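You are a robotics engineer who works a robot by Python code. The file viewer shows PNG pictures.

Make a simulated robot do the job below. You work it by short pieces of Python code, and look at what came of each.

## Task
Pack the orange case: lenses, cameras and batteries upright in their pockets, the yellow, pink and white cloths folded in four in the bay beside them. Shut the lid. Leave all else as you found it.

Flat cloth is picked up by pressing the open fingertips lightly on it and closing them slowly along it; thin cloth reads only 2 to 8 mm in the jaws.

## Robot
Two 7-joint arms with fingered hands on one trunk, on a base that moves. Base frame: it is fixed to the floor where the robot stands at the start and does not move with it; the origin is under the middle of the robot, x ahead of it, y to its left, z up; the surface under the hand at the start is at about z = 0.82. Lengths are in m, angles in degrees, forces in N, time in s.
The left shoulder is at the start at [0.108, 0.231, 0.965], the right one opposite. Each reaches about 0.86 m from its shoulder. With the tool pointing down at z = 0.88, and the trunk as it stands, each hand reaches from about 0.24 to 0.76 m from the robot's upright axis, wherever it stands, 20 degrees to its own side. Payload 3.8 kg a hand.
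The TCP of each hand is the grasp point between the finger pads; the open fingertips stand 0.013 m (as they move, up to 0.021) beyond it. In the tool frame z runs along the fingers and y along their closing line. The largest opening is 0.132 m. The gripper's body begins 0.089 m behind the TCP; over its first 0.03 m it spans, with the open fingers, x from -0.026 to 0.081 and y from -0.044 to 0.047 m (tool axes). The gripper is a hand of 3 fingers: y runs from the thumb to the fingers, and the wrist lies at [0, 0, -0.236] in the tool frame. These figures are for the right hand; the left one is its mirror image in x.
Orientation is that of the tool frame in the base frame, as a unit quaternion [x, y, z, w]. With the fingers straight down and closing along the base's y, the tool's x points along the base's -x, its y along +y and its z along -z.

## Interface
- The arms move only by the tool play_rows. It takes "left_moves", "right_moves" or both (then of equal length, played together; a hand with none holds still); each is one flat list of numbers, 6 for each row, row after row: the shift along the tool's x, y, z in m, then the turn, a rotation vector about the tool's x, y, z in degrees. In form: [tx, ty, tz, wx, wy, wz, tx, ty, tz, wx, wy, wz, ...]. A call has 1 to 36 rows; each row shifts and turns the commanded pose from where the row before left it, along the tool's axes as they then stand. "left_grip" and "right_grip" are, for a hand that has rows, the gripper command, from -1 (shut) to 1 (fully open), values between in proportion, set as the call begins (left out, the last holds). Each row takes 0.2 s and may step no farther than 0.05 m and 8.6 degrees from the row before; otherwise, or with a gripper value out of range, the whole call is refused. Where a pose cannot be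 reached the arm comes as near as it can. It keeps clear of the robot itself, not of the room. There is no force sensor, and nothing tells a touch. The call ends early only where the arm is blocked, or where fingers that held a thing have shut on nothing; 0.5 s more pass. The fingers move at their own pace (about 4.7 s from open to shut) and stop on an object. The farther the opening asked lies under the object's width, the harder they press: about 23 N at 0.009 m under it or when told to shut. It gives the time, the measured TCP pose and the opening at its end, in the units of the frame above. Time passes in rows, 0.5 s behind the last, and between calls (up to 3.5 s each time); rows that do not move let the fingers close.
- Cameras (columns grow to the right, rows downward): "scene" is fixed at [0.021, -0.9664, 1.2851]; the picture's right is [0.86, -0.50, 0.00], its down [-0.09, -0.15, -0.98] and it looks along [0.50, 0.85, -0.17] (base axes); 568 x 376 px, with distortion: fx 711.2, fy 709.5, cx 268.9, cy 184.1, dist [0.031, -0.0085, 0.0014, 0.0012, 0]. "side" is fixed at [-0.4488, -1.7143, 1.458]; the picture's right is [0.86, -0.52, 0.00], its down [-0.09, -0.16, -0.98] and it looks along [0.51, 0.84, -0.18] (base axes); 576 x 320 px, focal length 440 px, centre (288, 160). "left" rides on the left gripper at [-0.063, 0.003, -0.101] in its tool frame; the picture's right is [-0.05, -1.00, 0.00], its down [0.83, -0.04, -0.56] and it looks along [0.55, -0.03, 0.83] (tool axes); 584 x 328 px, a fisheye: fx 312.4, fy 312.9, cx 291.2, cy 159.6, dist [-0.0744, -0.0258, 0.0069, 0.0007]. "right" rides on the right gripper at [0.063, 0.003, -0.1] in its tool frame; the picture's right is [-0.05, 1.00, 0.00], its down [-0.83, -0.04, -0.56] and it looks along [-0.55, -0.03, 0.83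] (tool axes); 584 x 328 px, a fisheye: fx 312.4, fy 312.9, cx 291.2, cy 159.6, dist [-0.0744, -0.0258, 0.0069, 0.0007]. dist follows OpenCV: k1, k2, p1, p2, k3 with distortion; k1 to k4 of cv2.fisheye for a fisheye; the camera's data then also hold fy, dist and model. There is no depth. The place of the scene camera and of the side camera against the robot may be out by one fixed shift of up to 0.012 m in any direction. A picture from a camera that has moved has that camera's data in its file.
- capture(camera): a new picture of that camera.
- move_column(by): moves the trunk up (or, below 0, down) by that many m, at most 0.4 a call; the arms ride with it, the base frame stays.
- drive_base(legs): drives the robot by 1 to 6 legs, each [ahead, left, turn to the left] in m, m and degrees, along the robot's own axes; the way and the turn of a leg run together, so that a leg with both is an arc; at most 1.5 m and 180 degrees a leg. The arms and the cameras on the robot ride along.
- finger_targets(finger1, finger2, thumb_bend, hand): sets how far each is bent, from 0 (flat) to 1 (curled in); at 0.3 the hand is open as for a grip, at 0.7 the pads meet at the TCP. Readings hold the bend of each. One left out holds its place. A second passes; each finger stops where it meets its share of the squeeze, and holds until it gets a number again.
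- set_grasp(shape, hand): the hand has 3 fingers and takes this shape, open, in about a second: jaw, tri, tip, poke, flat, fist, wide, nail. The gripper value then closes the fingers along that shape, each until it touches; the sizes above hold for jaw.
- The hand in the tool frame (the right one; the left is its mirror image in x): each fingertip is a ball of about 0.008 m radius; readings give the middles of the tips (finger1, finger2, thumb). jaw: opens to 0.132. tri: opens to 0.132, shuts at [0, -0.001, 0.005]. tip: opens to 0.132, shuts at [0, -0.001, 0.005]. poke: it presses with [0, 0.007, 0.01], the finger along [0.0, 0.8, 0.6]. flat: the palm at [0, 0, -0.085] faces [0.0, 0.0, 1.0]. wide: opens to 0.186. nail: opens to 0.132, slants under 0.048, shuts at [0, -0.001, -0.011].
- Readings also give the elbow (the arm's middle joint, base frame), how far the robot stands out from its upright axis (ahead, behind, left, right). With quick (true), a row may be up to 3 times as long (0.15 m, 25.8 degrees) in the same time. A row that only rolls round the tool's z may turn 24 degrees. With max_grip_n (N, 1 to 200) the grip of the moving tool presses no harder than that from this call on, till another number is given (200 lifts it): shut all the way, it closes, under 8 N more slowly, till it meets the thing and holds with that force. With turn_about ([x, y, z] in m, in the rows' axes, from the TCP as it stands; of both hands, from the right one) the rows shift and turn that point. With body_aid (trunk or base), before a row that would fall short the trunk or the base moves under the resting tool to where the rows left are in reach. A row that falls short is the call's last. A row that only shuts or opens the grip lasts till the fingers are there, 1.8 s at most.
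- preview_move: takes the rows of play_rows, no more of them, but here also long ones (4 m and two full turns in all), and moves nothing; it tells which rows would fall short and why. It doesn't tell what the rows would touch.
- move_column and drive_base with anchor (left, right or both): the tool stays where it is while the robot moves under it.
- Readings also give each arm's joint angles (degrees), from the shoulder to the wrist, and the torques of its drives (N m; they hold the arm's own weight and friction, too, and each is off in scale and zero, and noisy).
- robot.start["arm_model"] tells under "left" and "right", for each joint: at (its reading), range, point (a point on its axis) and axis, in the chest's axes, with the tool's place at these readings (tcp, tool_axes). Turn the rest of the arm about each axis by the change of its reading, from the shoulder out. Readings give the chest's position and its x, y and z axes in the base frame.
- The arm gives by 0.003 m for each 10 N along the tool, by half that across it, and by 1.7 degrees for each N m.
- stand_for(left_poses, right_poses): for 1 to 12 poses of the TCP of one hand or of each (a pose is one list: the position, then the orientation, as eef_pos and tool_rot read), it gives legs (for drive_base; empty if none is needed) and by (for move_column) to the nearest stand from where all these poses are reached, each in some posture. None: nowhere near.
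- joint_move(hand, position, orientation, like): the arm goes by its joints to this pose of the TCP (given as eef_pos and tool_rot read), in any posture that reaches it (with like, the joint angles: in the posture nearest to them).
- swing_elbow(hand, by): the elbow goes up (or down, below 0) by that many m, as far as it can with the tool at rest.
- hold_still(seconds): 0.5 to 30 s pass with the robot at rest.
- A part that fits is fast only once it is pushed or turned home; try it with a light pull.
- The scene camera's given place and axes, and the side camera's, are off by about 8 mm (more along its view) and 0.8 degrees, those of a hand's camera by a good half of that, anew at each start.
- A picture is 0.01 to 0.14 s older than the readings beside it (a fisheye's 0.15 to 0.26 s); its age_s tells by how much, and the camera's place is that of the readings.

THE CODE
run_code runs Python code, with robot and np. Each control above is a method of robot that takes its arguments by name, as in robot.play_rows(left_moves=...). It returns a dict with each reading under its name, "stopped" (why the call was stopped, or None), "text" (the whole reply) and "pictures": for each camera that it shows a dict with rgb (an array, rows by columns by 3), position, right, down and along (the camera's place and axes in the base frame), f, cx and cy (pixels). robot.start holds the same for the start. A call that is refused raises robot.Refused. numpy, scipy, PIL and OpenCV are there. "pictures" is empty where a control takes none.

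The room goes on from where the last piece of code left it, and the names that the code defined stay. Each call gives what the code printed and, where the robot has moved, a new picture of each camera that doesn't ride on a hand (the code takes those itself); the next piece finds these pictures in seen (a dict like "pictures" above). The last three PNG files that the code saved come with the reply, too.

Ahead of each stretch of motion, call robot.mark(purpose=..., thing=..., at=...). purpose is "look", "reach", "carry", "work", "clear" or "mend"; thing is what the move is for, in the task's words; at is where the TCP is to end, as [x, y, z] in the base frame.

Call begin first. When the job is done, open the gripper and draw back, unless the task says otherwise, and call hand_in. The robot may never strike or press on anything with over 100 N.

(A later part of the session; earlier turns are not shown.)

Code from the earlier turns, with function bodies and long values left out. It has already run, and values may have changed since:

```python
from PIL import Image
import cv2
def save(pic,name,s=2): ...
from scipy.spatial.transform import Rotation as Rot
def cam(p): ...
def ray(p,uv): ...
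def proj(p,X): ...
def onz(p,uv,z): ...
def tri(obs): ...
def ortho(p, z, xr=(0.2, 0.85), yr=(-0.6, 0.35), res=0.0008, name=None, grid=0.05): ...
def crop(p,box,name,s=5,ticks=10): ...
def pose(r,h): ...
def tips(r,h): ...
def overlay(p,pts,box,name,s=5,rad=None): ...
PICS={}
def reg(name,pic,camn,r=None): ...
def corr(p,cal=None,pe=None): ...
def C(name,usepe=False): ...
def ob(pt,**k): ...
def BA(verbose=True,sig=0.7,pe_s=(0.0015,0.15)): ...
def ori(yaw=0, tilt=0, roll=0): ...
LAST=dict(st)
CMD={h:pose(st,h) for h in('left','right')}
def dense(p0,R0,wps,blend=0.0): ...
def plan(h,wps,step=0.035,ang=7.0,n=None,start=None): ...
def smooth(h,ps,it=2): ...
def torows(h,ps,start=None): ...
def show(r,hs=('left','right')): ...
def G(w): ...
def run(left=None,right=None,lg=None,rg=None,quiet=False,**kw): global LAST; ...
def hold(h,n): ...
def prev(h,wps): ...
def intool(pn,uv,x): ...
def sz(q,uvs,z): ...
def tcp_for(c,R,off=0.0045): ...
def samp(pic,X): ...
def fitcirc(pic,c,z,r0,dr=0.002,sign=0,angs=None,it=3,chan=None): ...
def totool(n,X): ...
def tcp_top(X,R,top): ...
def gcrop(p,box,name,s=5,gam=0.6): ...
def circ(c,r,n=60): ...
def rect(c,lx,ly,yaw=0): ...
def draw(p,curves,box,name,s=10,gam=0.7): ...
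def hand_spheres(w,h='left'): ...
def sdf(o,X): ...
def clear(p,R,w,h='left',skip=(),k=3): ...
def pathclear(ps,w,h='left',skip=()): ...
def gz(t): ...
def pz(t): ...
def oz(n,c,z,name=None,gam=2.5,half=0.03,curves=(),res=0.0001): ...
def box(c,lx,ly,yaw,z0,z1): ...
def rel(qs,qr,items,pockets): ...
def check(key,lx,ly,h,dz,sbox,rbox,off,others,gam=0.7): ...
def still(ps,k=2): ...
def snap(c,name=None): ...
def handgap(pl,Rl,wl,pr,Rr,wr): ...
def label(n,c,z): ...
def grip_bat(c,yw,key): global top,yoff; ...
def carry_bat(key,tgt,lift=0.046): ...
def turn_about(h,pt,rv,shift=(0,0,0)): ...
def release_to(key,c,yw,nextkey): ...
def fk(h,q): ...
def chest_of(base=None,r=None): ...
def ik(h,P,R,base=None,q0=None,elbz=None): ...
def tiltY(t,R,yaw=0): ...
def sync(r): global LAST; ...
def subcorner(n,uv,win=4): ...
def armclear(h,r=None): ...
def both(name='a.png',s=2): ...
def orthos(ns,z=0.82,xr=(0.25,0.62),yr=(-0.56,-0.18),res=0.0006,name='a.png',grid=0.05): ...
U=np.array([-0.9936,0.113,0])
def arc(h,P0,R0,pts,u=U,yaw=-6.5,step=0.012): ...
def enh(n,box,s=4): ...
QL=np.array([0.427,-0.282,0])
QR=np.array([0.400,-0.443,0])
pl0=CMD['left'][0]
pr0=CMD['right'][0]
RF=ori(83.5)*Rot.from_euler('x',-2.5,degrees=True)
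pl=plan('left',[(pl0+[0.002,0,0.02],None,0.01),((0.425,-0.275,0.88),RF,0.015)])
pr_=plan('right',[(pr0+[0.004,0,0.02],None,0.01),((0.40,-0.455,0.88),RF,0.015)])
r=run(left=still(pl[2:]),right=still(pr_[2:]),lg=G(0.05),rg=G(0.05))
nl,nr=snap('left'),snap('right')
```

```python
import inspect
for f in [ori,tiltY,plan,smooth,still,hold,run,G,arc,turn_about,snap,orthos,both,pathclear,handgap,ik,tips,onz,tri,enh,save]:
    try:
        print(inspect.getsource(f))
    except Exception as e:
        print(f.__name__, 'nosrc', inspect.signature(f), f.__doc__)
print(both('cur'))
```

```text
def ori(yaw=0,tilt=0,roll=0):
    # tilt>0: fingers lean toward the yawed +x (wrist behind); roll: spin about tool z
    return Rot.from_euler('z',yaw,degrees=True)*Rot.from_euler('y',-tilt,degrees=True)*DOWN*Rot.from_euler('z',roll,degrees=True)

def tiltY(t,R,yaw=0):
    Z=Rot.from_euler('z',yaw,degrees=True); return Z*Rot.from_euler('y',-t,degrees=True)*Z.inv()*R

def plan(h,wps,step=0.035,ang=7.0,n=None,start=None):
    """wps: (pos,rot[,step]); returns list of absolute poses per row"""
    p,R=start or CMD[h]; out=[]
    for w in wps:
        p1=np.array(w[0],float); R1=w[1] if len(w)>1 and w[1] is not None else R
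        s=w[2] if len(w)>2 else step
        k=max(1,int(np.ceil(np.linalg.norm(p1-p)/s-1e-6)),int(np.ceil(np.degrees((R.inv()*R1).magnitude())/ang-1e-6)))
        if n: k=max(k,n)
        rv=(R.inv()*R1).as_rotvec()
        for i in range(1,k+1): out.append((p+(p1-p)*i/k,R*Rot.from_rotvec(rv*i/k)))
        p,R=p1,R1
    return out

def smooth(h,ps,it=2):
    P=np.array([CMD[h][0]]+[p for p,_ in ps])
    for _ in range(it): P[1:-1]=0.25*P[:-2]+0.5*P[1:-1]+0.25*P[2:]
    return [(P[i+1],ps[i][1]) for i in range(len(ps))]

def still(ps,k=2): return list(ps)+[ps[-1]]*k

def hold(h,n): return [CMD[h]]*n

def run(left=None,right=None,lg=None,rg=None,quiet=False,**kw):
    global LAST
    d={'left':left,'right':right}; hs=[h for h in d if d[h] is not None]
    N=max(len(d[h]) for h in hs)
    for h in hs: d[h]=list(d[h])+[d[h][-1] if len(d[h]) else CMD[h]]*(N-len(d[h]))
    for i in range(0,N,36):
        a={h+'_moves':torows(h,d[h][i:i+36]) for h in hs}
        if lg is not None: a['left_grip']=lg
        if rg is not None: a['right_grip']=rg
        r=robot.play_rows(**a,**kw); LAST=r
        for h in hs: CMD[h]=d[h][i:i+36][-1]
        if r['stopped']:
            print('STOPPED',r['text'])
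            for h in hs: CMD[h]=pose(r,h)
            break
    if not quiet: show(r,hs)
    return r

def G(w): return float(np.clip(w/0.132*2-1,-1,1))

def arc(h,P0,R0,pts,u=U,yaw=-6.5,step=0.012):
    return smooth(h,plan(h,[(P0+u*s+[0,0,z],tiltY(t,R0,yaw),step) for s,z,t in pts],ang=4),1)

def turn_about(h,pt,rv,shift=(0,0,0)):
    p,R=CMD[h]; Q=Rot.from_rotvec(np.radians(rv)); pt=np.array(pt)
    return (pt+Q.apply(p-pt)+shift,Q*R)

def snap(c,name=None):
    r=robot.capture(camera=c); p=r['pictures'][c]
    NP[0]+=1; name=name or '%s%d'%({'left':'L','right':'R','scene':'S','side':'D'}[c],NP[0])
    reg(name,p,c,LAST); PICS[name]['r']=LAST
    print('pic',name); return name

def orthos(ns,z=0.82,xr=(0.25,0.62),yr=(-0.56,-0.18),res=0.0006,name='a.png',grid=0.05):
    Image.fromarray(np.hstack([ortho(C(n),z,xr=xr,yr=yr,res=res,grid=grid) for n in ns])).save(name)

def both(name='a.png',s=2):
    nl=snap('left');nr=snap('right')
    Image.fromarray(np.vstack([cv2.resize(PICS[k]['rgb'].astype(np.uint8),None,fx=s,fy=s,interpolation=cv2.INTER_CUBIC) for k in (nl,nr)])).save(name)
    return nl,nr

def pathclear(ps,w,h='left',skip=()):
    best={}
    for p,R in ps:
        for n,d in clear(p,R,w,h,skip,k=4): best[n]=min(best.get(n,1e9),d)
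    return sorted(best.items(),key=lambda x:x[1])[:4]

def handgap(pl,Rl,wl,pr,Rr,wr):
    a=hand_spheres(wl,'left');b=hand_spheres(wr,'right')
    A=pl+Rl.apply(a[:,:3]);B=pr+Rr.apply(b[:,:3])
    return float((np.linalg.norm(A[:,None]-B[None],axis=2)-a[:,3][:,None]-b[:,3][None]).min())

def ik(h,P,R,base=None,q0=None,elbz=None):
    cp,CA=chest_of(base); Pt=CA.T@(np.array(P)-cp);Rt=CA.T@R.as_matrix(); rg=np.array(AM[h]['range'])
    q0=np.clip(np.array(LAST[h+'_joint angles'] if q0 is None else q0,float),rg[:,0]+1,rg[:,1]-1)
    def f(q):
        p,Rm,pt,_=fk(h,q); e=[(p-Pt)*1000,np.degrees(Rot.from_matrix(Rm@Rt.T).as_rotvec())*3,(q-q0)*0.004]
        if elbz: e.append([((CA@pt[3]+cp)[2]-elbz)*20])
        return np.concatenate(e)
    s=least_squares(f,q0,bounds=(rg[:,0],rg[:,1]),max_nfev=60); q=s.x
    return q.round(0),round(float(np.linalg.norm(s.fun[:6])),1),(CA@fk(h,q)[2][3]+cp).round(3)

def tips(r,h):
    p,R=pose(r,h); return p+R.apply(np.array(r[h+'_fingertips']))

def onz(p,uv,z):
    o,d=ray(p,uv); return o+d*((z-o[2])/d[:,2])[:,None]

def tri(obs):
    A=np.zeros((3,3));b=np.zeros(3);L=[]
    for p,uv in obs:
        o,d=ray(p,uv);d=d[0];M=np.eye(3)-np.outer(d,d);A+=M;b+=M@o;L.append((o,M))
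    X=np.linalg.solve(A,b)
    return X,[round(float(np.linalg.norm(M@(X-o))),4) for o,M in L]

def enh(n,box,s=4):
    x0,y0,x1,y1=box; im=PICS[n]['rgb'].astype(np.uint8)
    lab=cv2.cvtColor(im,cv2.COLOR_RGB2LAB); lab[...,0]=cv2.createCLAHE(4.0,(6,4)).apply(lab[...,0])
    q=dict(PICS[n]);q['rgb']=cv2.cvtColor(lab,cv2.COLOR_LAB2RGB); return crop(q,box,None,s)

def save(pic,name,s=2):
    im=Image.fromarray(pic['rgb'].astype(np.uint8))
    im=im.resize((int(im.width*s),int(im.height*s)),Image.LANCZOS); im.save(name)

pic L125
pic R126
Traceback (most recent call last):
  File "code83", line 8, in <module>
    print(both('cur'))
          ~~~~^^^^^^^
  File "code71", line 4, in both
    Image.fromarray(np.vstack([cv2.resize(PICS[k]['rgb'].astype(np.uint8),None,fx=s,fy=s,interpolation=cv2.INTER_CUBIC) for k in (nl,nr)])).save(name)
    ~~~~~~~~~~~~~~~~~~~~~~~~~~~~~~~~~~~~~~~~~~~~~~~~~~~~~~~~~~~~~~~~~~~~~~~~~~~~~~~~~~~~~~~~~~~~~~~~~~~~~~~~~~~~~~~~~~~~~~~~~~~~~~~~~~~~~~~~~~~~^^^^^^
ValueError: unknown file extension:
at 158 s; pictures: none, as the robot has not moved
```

```python
nl,nr=both('a.png')
orthos([nl,nr],z=0.821,xr=(0.26,0.52),yr=(-0.53,-0.19),res=0.0005,name='b.png')
s=snap('scene'); d=snap('side')
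Image.fromarray(np.vstack([cv2.resize(PICS[s]['rgb'].astype(np.uint8),(1136,752),interpolation=cv2.INTER_CUBIC),cv2.resize(PICS[d]['rgb'].astype(np.uint8),(1136,631),interpolation=cv2.INTER_CUBIC)])).save('c.png')
print({k:v for k,v in LAST.items() if k not in('text','pictures')})
```

```text
pic L127
pic R128
pic S129
pic D130
{'stopped': None, 't': 157.6, 'left_eef_pos': [0.4249, -0.2761, 0.8803], 'left_tool_rot': [-0.668, 0.744, 0.015, -0.016], 'left_grip_width': 0.0508, 'left_shape': 'jaw', 'left_bend': [0.55, 0.55, 0.54], 'left_fingertips': [[-0.0125, 0.0332, 0.0051], [0.0123, 0.0331, 0.0055], [0.0001, -0.0339, 0.0045]], 'left_joint angles': [144.7, 52.5, -82.7, 93.0, -64.9, 94.6, 74.1], 'left_joint torques': [21.95, 2.47, 6.51, -3.22, 0.13, 0.21, -0.07], 'left_elbow': [0.3578, 0.0111, 1.084], 'right_eef_pos': [0.4, -0.455, 0.8798], 'right_tool_rot': [-0.666, 0.745, 0.016, -0.014], 'right_grip_width': 0.0505, 'right_shape': 'jaw', 'right_bend': [0.55, 0.55, 0.54], 'right_fingertips': [[0.0118, 0.0324, 0.0052], [-0.0119, 0.032, 0.005], [0.0007, -0.0346, 0.0041]], 'right_joint angles': [138.1, 66.4, -76.2, 100.8, 112.2, -99.8, -114.1], 'right_joint torques': [14.27, 2.15, 6.31, -1.17, 0.02, -0.03, -0.04], 'right_elbow': [0.2359, -0.6931, 1.0611], "left joints allow a turn about the tool's z of": [250.0, -110.0], "right joints allow a turn about the tool's z of": [300.0, -60.0], 'trunk travel left (down, up)': [-0.242, 0.239], 'robot x, y, heading': [-0.0768, -0.2493, -7.8], 'stands out': [0.58, 0.3, 0.38, 0.46], 'chest position': [-0.0149, -0.2602, 0.948], 'chest axes': [[0.8041, -0.1098, -0.5842], [0.1354, 0.9908, 0.0001], [0.5789, -0.0791, 0.8116]]}
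at 158 s; pictures: a.png, b.png, c.png
```

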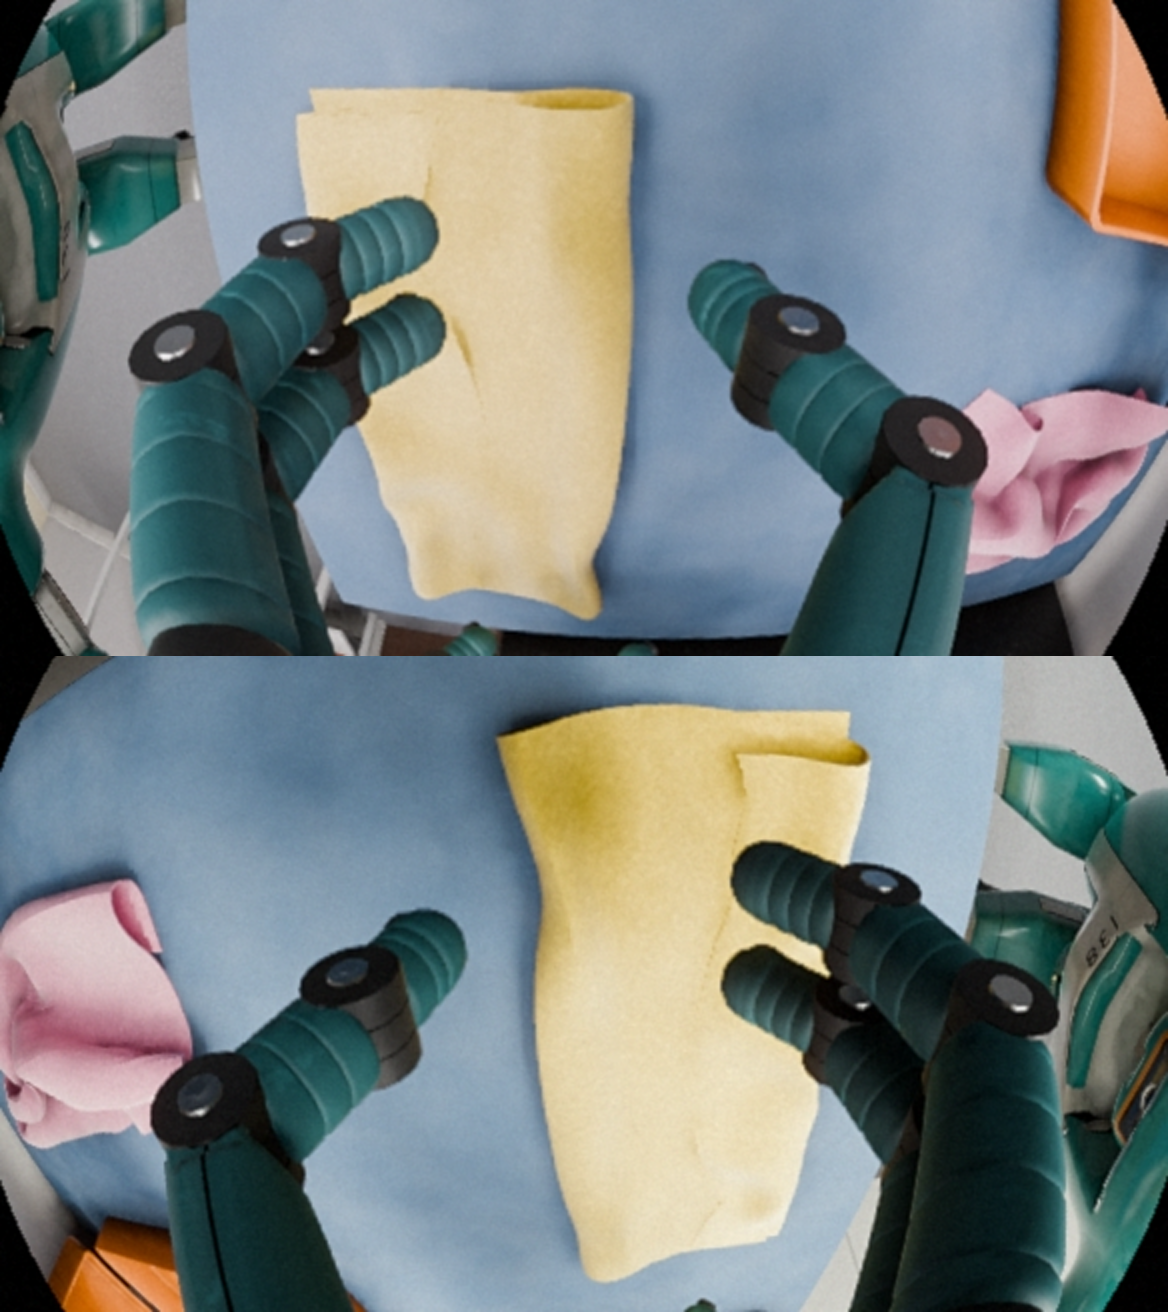

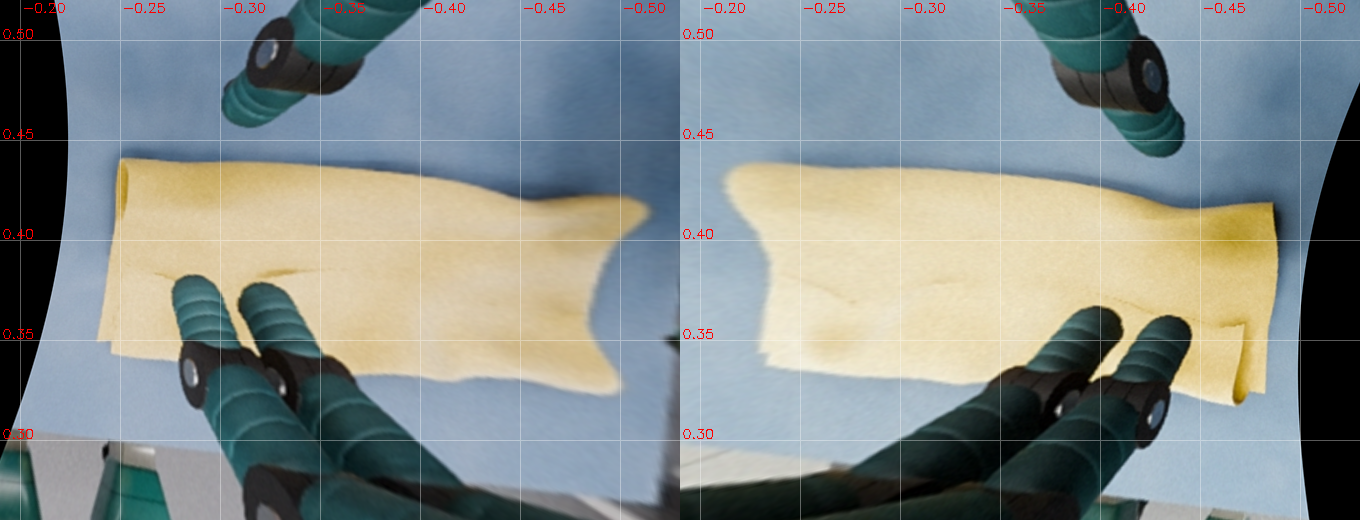

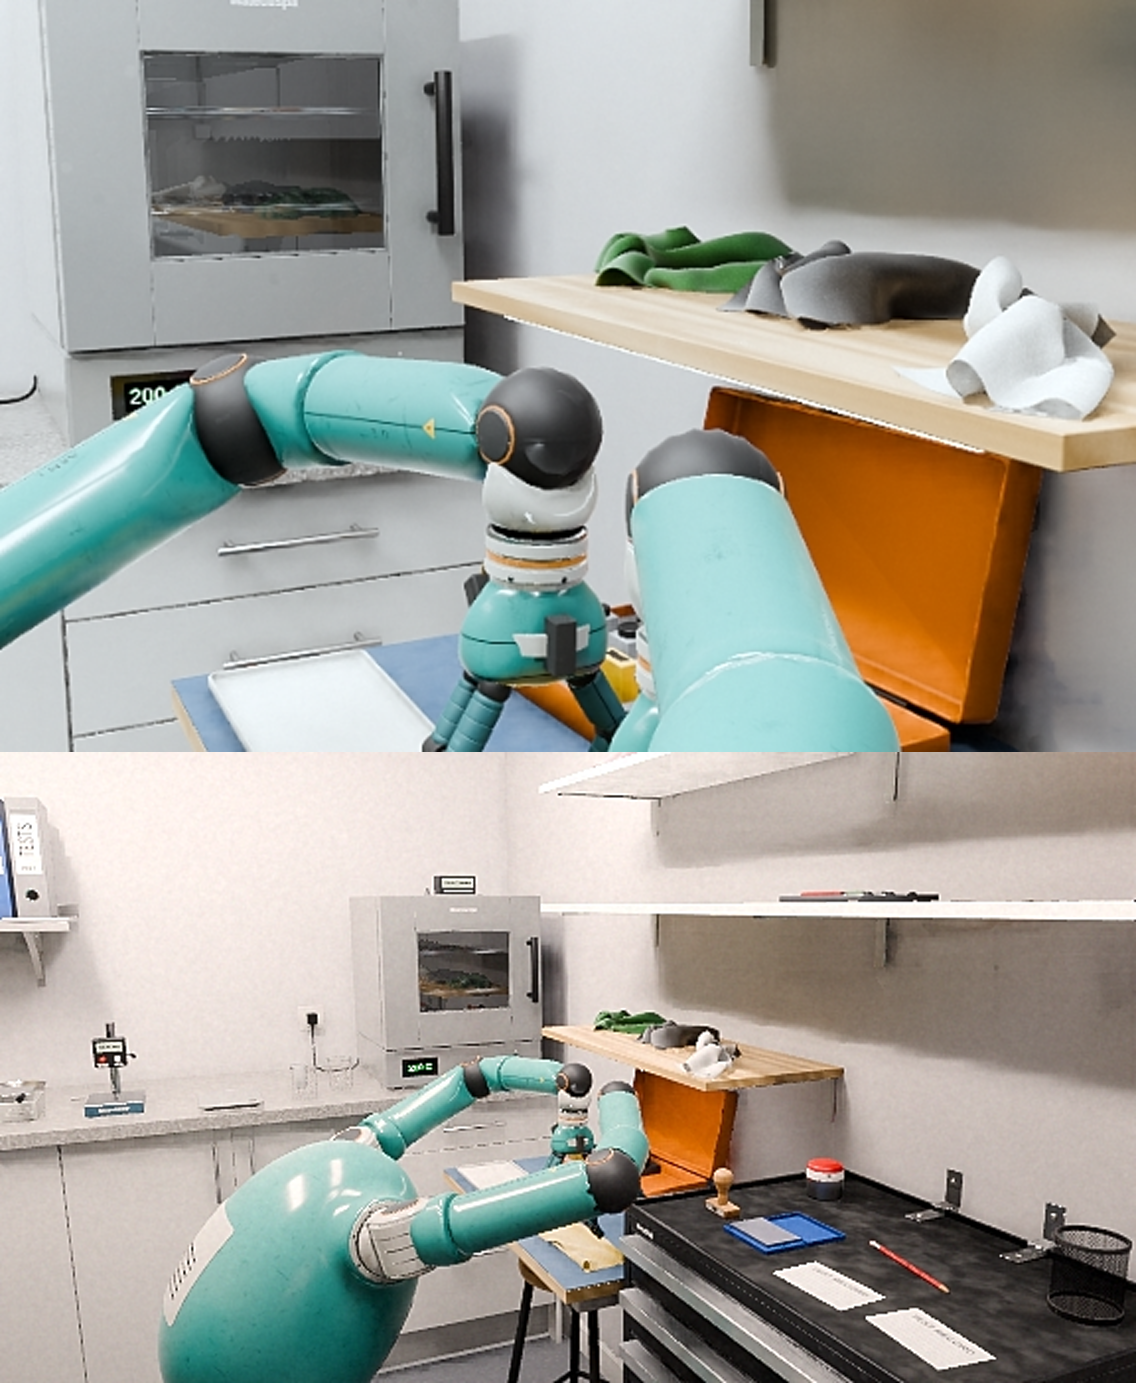

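```python
robot.mark(purpose='mend',thing='yellow cloth',at=[0.426,-0.275,0.831])
pl=plan('left',[((0.426,-0.275,0.842),RF,0.02),((0.426,-0.275,0.8305),RF,0.006)])
pr=plan('right',[((0.400,-0.455,0.844),RF,0.02),((0.400,-0.455,0.8322),RF,0.006)])
r=run(left=still(pl,1),right=still(pr,1))
print(tips(r,'left').round(4)); print(tips(r,'right').round(4))
nl,nr=both('a.png')
```

```text
left pos [ 0.4254 -0.2759  0.8329] err mm [-0.6 -0.9  2.4] deg 0.5 w 0.0505 bend [0.55, 0.55, 0.55] elb [0.3649, 0.0149, 1.0619] q [140.4, 52.7, -84.4, 96.9, -68.9, 89.7, 75.6]
right pos [ 0.4004 -0.4546  0.8349] err mm [0.4 0.4 2.7] deg 0.4 w 0.0498 bend [0.55, 0.55, 0.55] elb [0.238, -0.6991, 1.044] q [134.3, 66.9, -78.4, 104.5, 108.7, -94.4, -113.2]
t 159.1 stopped None chest [-0.0155, -0.2601, 0.9483] base [-0.0768, -0.2493, -7.8]
[[ 0.3936 -0.2598  0.829 ]
 [ 0.391  -0.2845  0.8287]
 [ 0.4589 -0.2797  0.8272]]
[[ 0.3649 -0.4636  0.8313]
 [ 0.3688 -0.4387  0.8304]
 [ 0.4329 -0.4573  0.8294]]
pic L131
pic R132
at 159 s; pictures: scene, side, a.png
```

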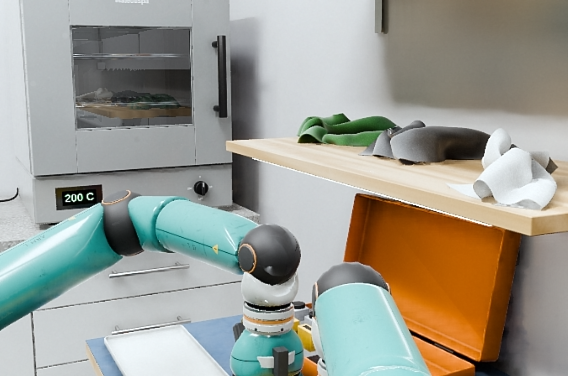

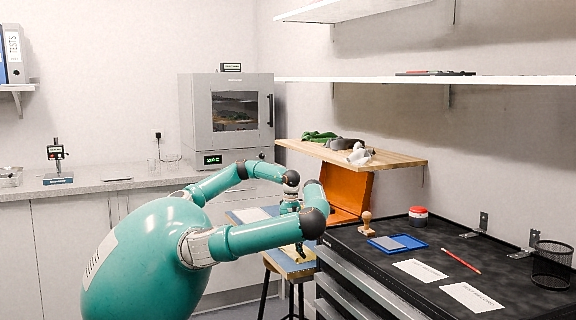

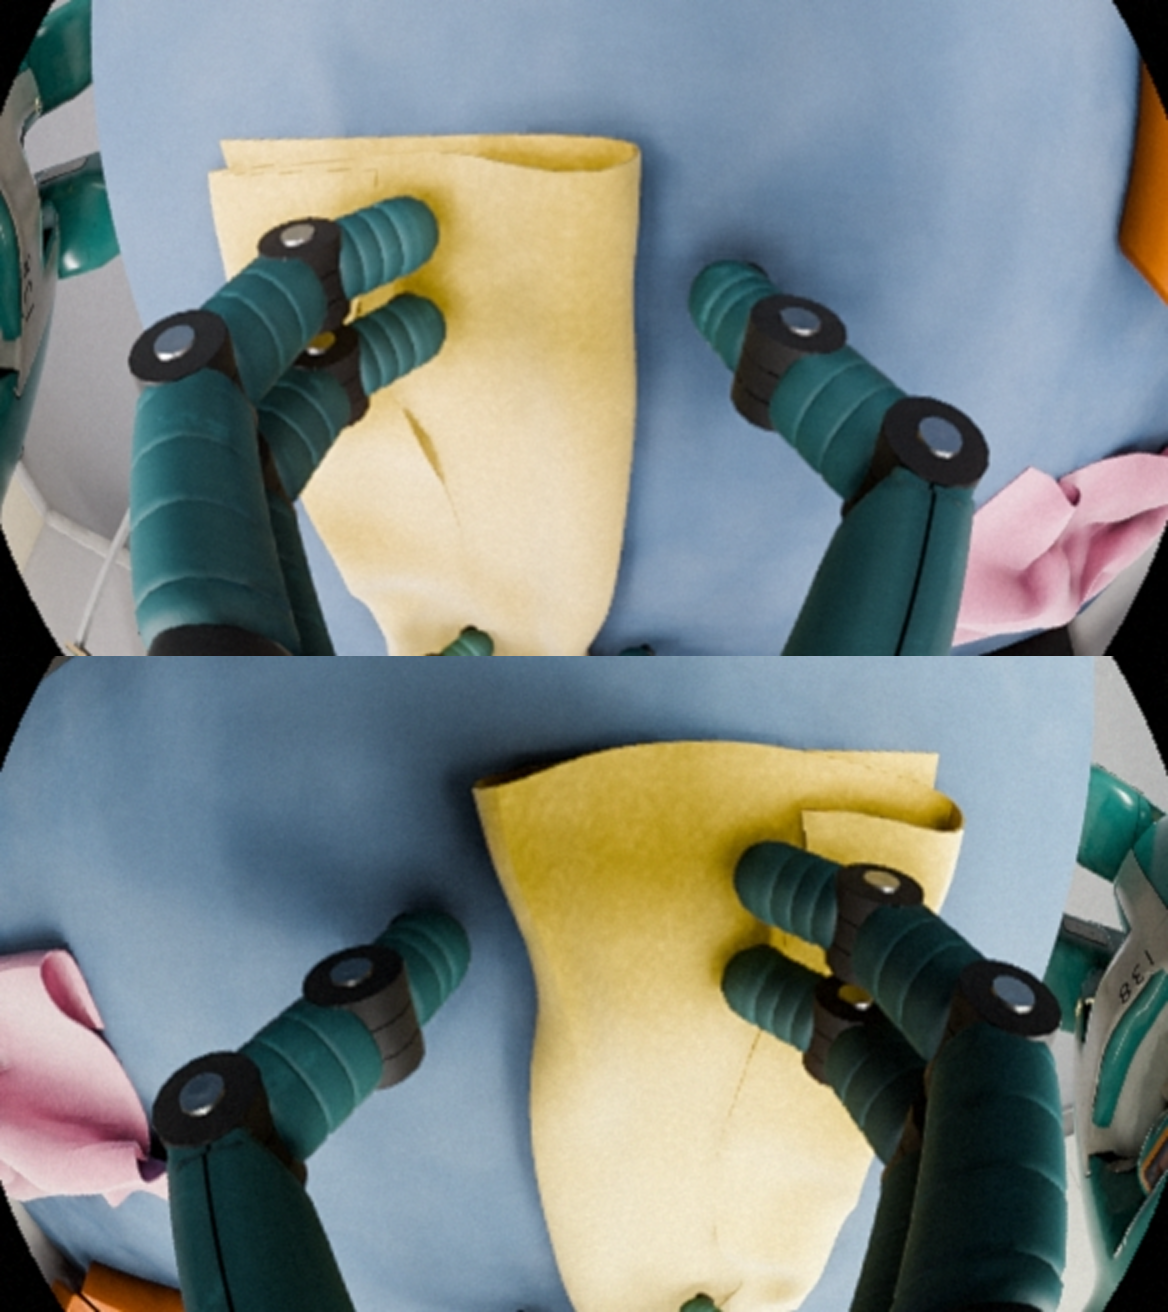

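```python
robot.mark(purpose='work',thing='yellow cloth',at=[0.45,-0.278,0.83])
d=-np.array(U)*0.0245+[0,0,-0.0005]
pl=plan('left',[(CMD['left'][0]+d,RF)],n=8); pr=plan('right',[(CMD['right'][0]+d,RF)],n=8)
r=run(left=still(pl,4),right=still(pr,4),lg=-1,rg=-1,max_grip_n=23)
print(r['left_fingertips'],r['right_fingertips'])
nl,nr=both('a.png')
```

```text
left pos [ 0.4491 -0.2785  0.8331] err mm [-1.2 -0.7  3.1] deg 0.4 w 0.0 bend [0.67, 0.7, 0.7] elb [0.3681, 0.0062, 1.057] q [139.7, 50.9, -84.4, 90.6, -69.4, 91.0, 71.2]
right pos [ 0.4229 -0.457   0.8353] err mm [-1.4  0.8  3.6] deg 0.1 w 0.0 bend [0.68, 0.69, 0.7] elb [0.247, -0.6901, 1.04] q [133.7, 64.6, -78.4, 98.5, 107.9, -95.5, -117.0]
t 162.0 stopped None chest [-0.0155, -0.2598, 0.9485] base [-0.0767, -0.2493, -7.8]
[[-0.0122, 0.0131, 0.0048], [0.0125, 0.0067, 0.0056], [0.0002, -0.004, 0.0043]] [[0.0117, 0.0115, 0.0049], [-0.0122, 0.0102, 0.0048], [0.0005, -0.0048, 0.0046]]
pic L133
pic R134
at 162 s; pictures: scene, side, a.png
```

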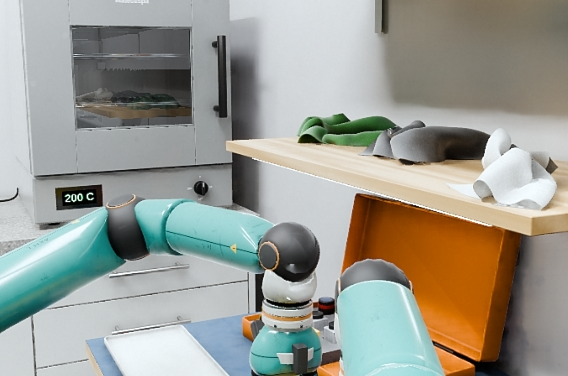

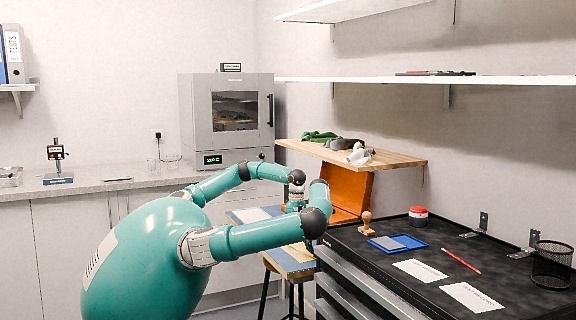

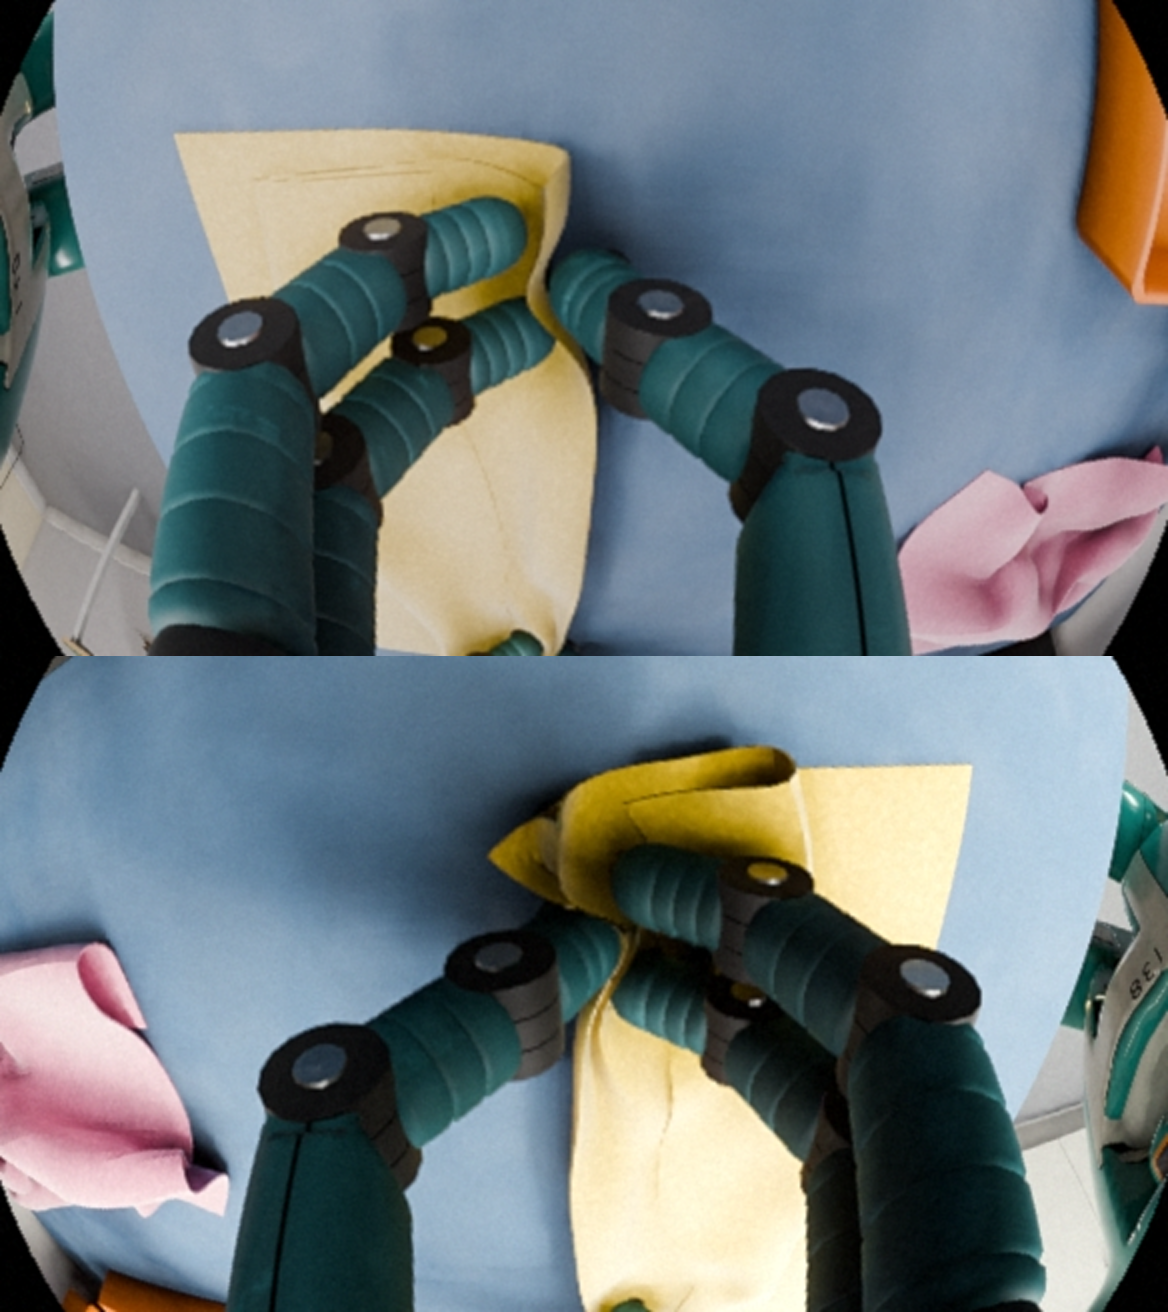

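```python
robot.mark(purpose='work',thing='yellow cloth',at=[0.45,-0.275,0.975])
pl=smooth('left',plan('left',[(CMD['left'][0]+[0,0,0.02],RF,0.01),((0.452,-0.272,0.975),RF,0.022)]),1)
pr=smooth('right',plan('right',[(CMD['right'][0]+[0,0,0.02],RF,0.01),((0.430,-0.452,0.977),RF,0.022)]),1)
print(pathclear(pl,0,'left'),pathclear(pr,0,'right'))
r=run(left=still(pl,2),right=still(pr,2))
print(r['left_fingertips'],r['right_fingertips'])
nl,nr=both('a.png')
d=snap('side'); crop(PICS[d],(220,170,360,300),'b.png',6)
```

```text
[('table', 9.4), ('shelf', 64.7), ('wallF', 78.3), ('wallR', 79.6)] [('table', 11.1), ('chest', 19.4), ('shelf', 65.8), ('stamp', 109.2)]
left pos [ 0.4521 -0.2724  0.9761] err mm [ 0.1 -0.4  1.1] deg 0.3 w 0.0 bend [0.7, 0.71, 0.7] elb [0.343, -0.0161, 1.1192] q [152.3, 48.4, -80.7, 74.7, -61.9, 106.9, 65.0]
right pos [ 0.4303 -0.4515  0.9774] err mm [0.3 0.5 0.4] deg 0.3 w 0.0 bend [0.7, 0.7, 0.7] elb [0.246, -0.651, 1.1012] q [147.8, 59.2, -75.5, 80.9, 115.1, -111.2, -121.8]
t 164.6 stopped None chest [-0.0143, -0.2601, 0.9476] base [-0.0767, -0.2493, -7.8]
[[-0.0115, 0.009, 0.0027], [0.0118, 0.0066, 0.006], [-0.0003, -0.0034, 0.0033]] [[0.0126, 0.0087, 0.0057], [-0.0126, 0.009, 0.0051], [0.0002, -0.0039, 0.0047]]
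pic L135
pic R136
pic D137
at 166 s; pictures: scene, side, a.png, b.png
```

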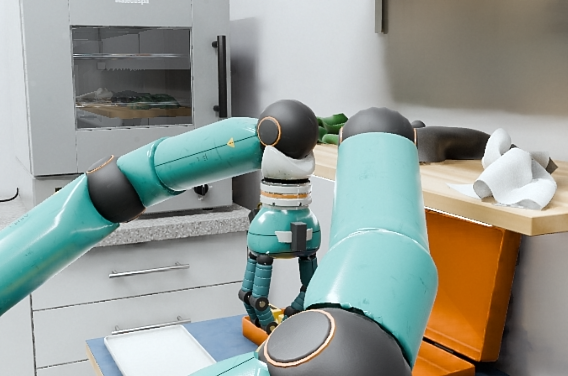

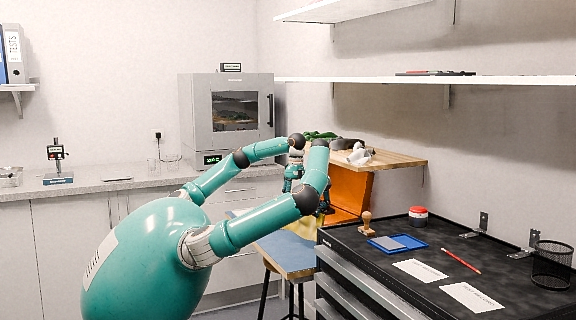

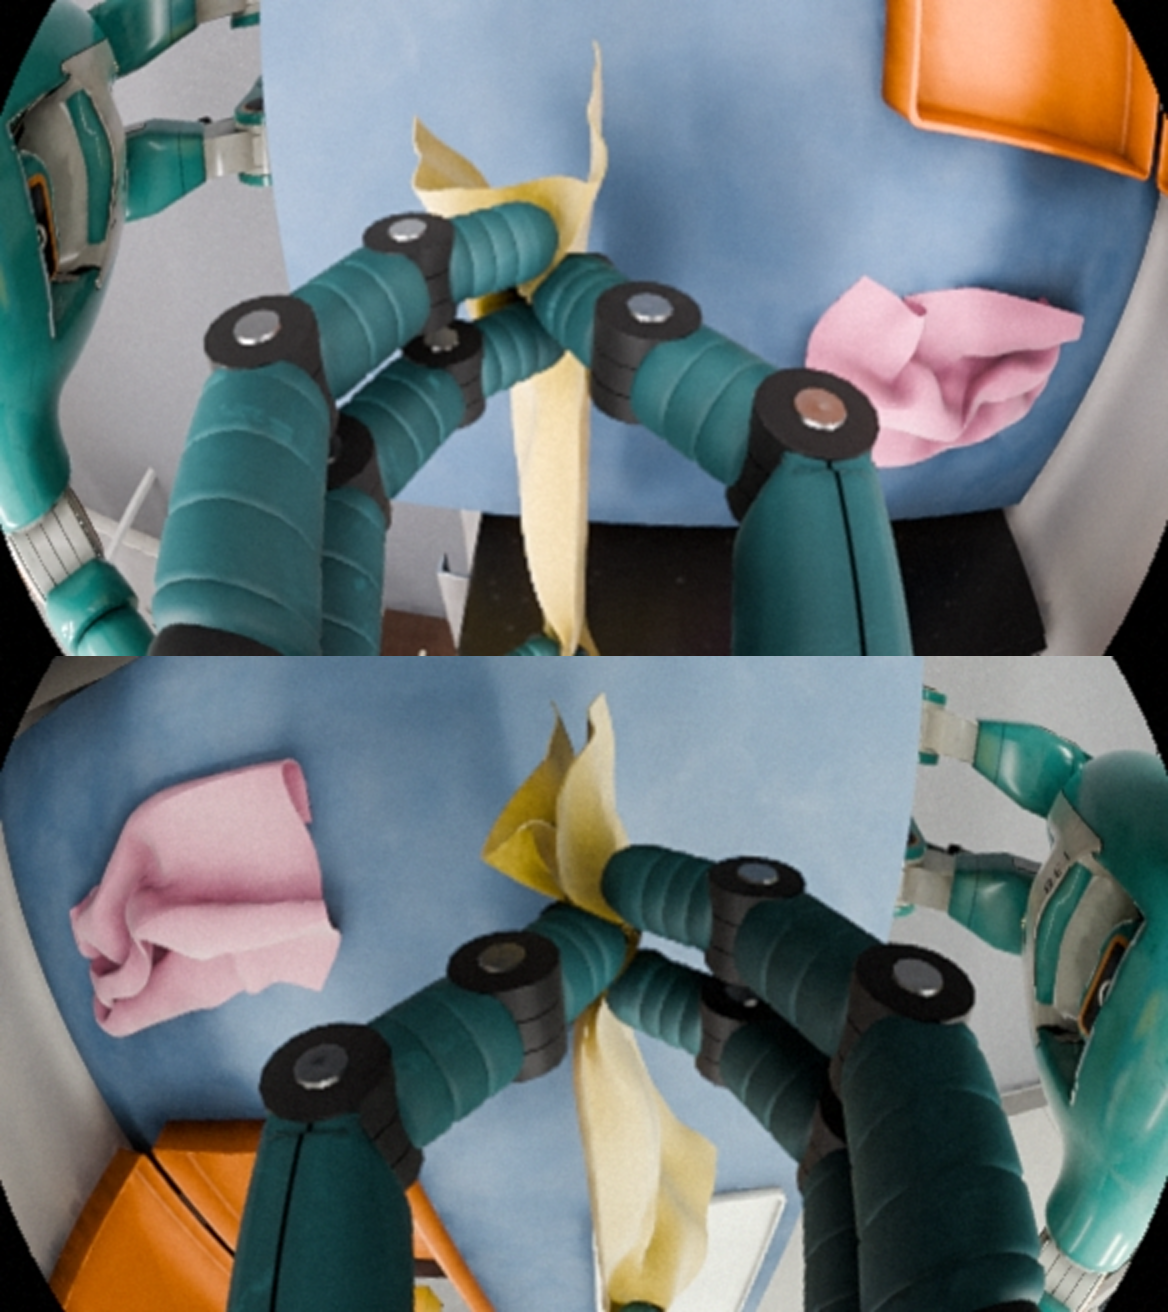

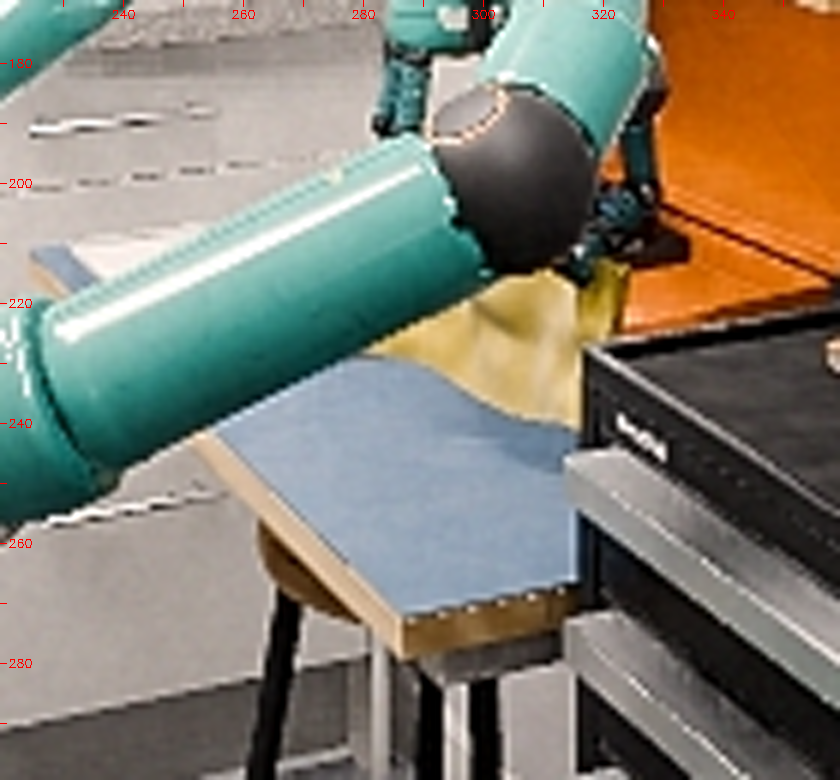

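```python
robot.mark(purpose='work',thing='yellow cloth',at=[0.49,-0.272,0.84])
U_=np.array(U)
def lay(h,P0,pts,R,step=0.02):
    return smooth(h,plan(h,[(np.array([*(P0[:2]-U_[:2]*s),z]),R,step) for s,z in pts]),2)
PL0=np.array([0.452,-0.268,0]);PR0=np.array([0.4315,-0.448,0])
pts=[(-0.06,0.972),(-0.105,0.962),(-0.10,0.945),(-0.075,0.925),(-0.035,0.893),(0.005,0.86),(0.03,0.843),(0.04,0.840)]
pl=lay('left',PL0,pts,RF); pr=lay('right',PR0,[(s,z+0.002) for s,z in pts],RF)
print(len(pl),len(pr),pathclear(pl,0,'left'),pathclear(pr,0,'right'))
print(ik('right',pr[6][0],RF),ik('left',pl[6][0],RF))
if len(pl)==len(pr):
    r=run(left=still(pl,2),right=still(pr,2))
    nl,nr=both('a.png')
    orthos([nl,nr],z=0.821,xr=(0.30,0.56),yr=(-0.53,-0.19),res=0.0005,name='b.png')
```

```text
19 18 [('table', 9.4), ('wallF', 40.6), ('wallR', 41.8), ('shelf', 43.1)] [('table', 11.4), ('chest', 30.4), ('shelf', 41.8), ('stamp', 106.1)]
(array([ 148.,   68.,  -74.,  107.,  123., -104., -105.]), 0.0, array([ 0.215, -0.693,  1.1  ])) (array([154.,  57., -79., 100., -55., 100.,  82.]), 0.0, array([0.331, 0.031, 1.127]))
at 166 s; pictures: none, as the robot has not moved
```

```python
def plan2(wps,step=0.025,ang=7.0,it=1,start=None):
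    """wps: (pL,RL,pR,RR[,step]) -> synchronised rows for both hands"""
    cur=start or [CMD['left'],CMD['right']]; st=cur; out=[[],[]]
    for w in wps:
        tg=[(np.array(w[0],float),w[1]),(np.array(w[2],float),w[3])]; s=w[4] if len(w)>4 else step
        k=1
        for (p,R),(p1,R1) in zip(cur,tg):
            k=max(k,int(np.ceil(np.linalg.norm(p1-p)/s-0.15)),int(np.ceil(np.degrees((R.inv()*R1).magnitude())/ang-0.1)))
        for j,((p,R),(p1,R1)) in enumerate(zip(cur,tg)):
            rv=(R.inv()*R1).as_rotvec()
            out[j]+=[(p+(p1-p)*i/k,R*Rot.from_rotvec(rv*i/k)) for i in range(1,k+1)]
        cur=tg
    res=[]
    for j in range(2):
        P=np.array([st[j][0]]+[p for p,_ in out[j]])
        for _ in range(it): P[1:-1]=0.25*P[:-2]+0.5*P[1:-1]+0.25*P[2:]
        res.append([(P[i+1],out[j][i][1]) for i in range(len(out[j]))])
    return res
wps=[(PL0-U_*s+[0,0,z],RF,PR0-U_*s+[0,0,z+0.002],RF) for s,z in pts]
pl,pr=plan2(wps,0.02,it=2)
print(len(pl))
r=run(left=still(pl,2),right=still(pr,2))
nl,nr=both('a.png')
orthos([nl,nr],z=0.821,xr=(0.30,0.56),yr=(-0.53,-0.19),res=0.0005,name='b.png')
```

```text
18
left pos [ 0.4919 -0.2735  0.8403] err mm [ 0.2 -1.   0.3] deg 0.3 w 0.0 bend [0.7, 0.71, 0.7] elb [0.3711, -0.007, 1.0542] q [139.3, 48.5, -84.7, 80.0, -70.6, 93.7, 63.2]
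right pos [ 0.4715 -0.4524  0.8417] err mm [ 0.3  0.1 -0.3] deg 0.2 w 0.0 bend [0.7, 0.7, 0.7] elb [0.2679, -0.6589, 1.04] q [134.5, 58.0, -79.4, 84.7, 106.4, -97.2, -124.1]
t 170.0 stopped None chest [-0.0148, -0.2602, 0.9489] base [-0.0768, -0.2493, -7.8]
pic L138
pic R139
at 170 s; pictures: scene, side, a.png, b.png
```

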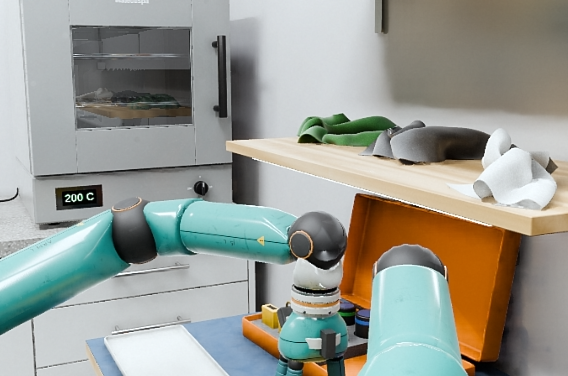

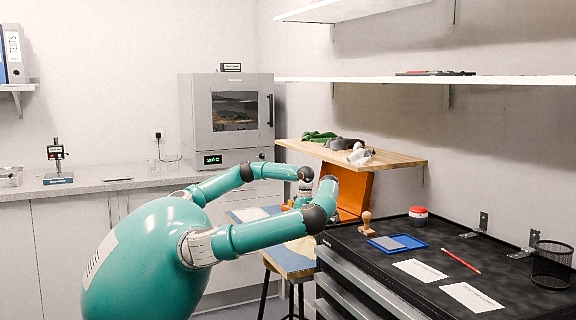

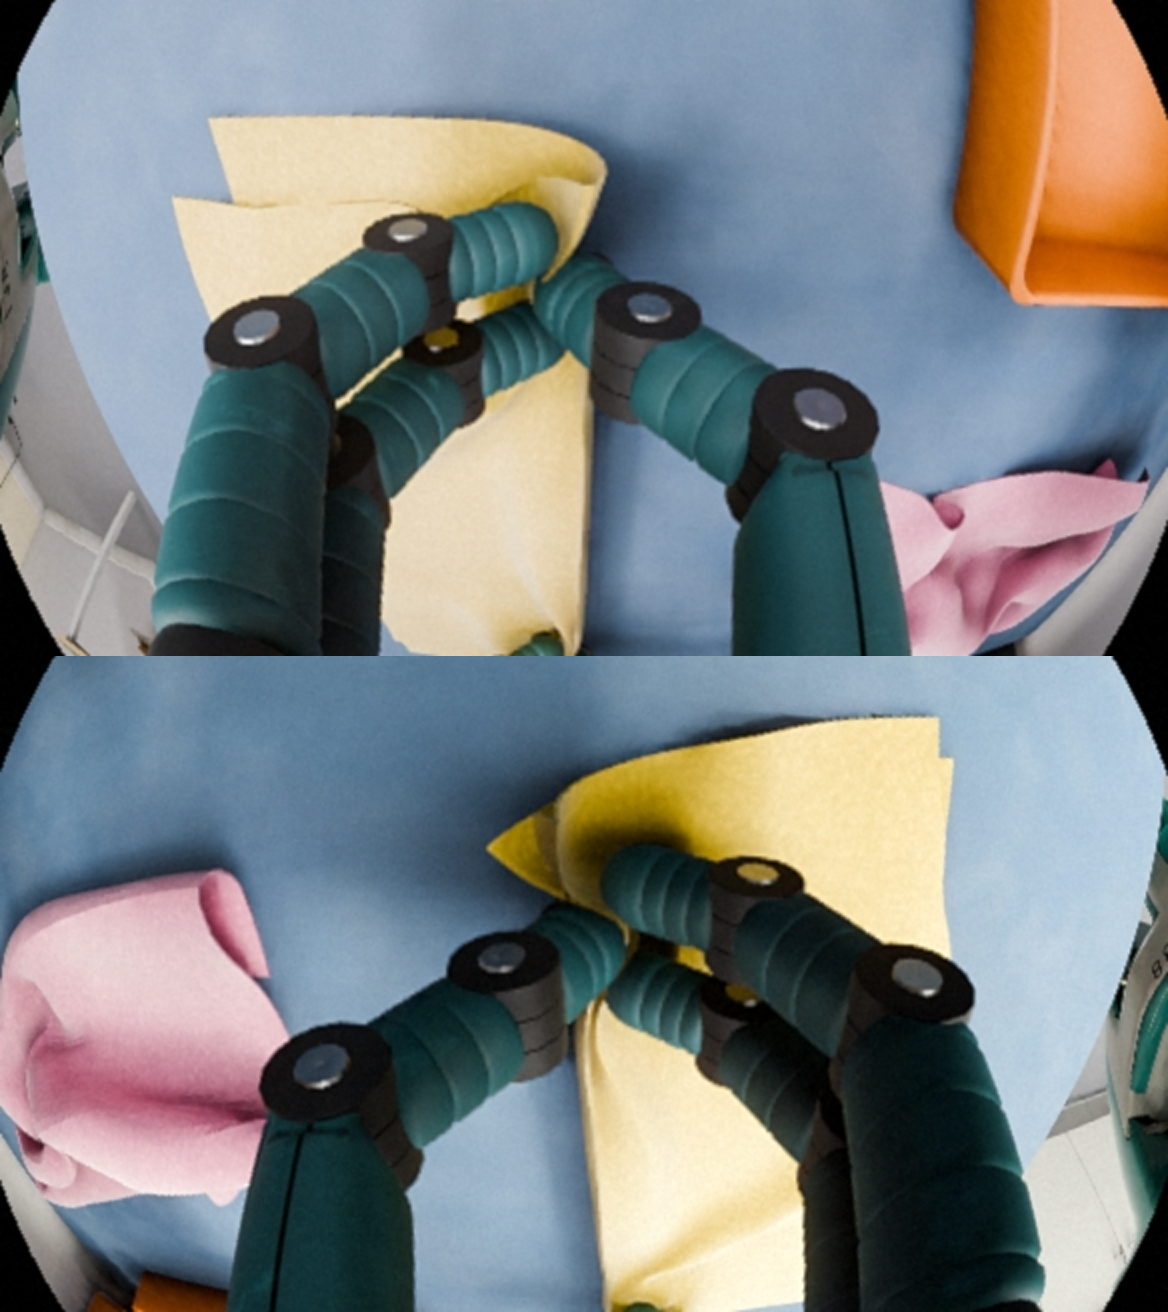

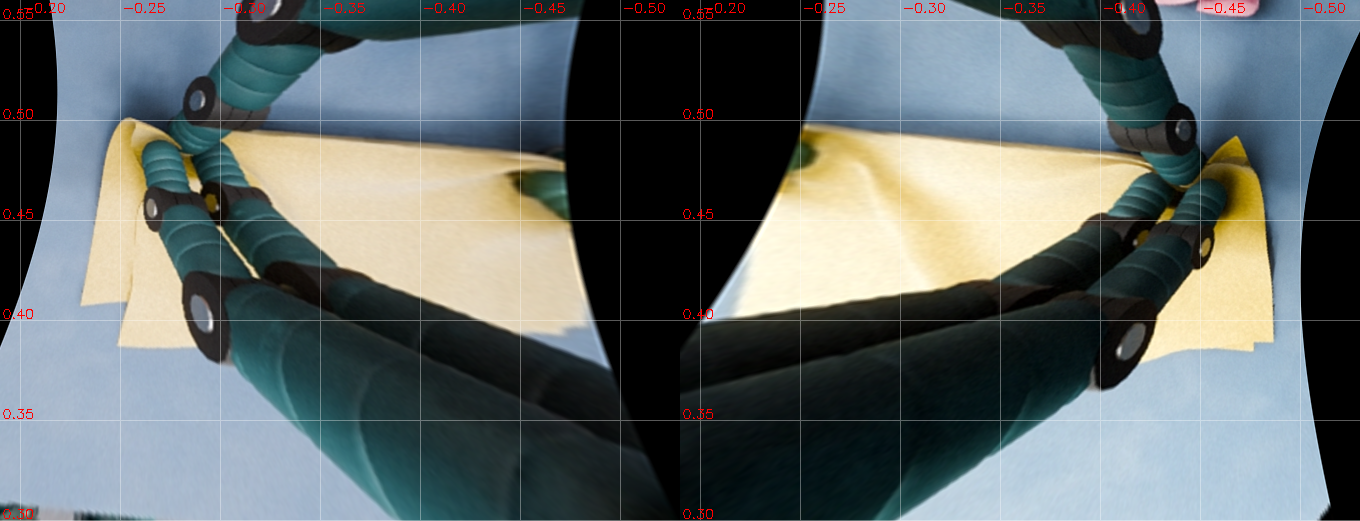

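```python
robot.mark(purpose='clear',thing='yellow cloth',at=[0.49,-0.275,0.89])
a,b=CMD['left'][0],CMD['right'][0]
wps=[(a-U_*s+[0,0,z],RF,b-U_*s+[0,0,z],RF,st) for s,z,st in [(0.018,0.001,0.0036),(0.028,0.018,0.01),(0.01,0.05,0.02)]]
pl,pr=plan2(wps,0.02,it=1)
print(len(pl),pathclear(pl,0.036,'left'),pathclear(pr,0.036,'right'))
r=run(left=still(pl,2),right=still(pr,2),lg=G(0.036),rg=G(0.036))
nl,nr=both('a.png')
orthos([nl,nr],z=0.821,xr=(0.30,0.56),yr=(-0.53,-0.19),res=0.0005,name='b.png')
```

```text
9 [('table', 9.1), ('shelf', 9.1), ('wallF', 23.8), ('wallR', 25.1)] [('shelf', 8.4), ('table', 11.1), ('chest', 30.8), ('stamp', 104.2)]
left pos [ 0.5017 -0.2744  0.8904] err mm [ 0.  -0.7  0.4] deg 0.3 w 0.037 bend [0.59, 0.59, 0.59] elb [0.3629, -0.0198, 1.079] q [144.4, 46.8, -85.0, 72.6, -67.5, 98.5, 59.3]
right pos [ 0.4814 -0.4535  0.8917] err mm [ 0.2  0.2 -0.3] deg 0.3 w 0.0357 bend [0.59, 0.59, 0.59] elb [0.2687, -0.6439, 1.062] q [139.3, 55.9, -78.7, 77.4, 108.4, -102.7, -127.2]
t 172.4 stopped None chest [-0.0145, -0.2603, 0.9488] base [-0.0767, -0.2493, -7.8]
pic L140
pic R141
at 172 s; pictures: scene, side, a.png, b.png
```

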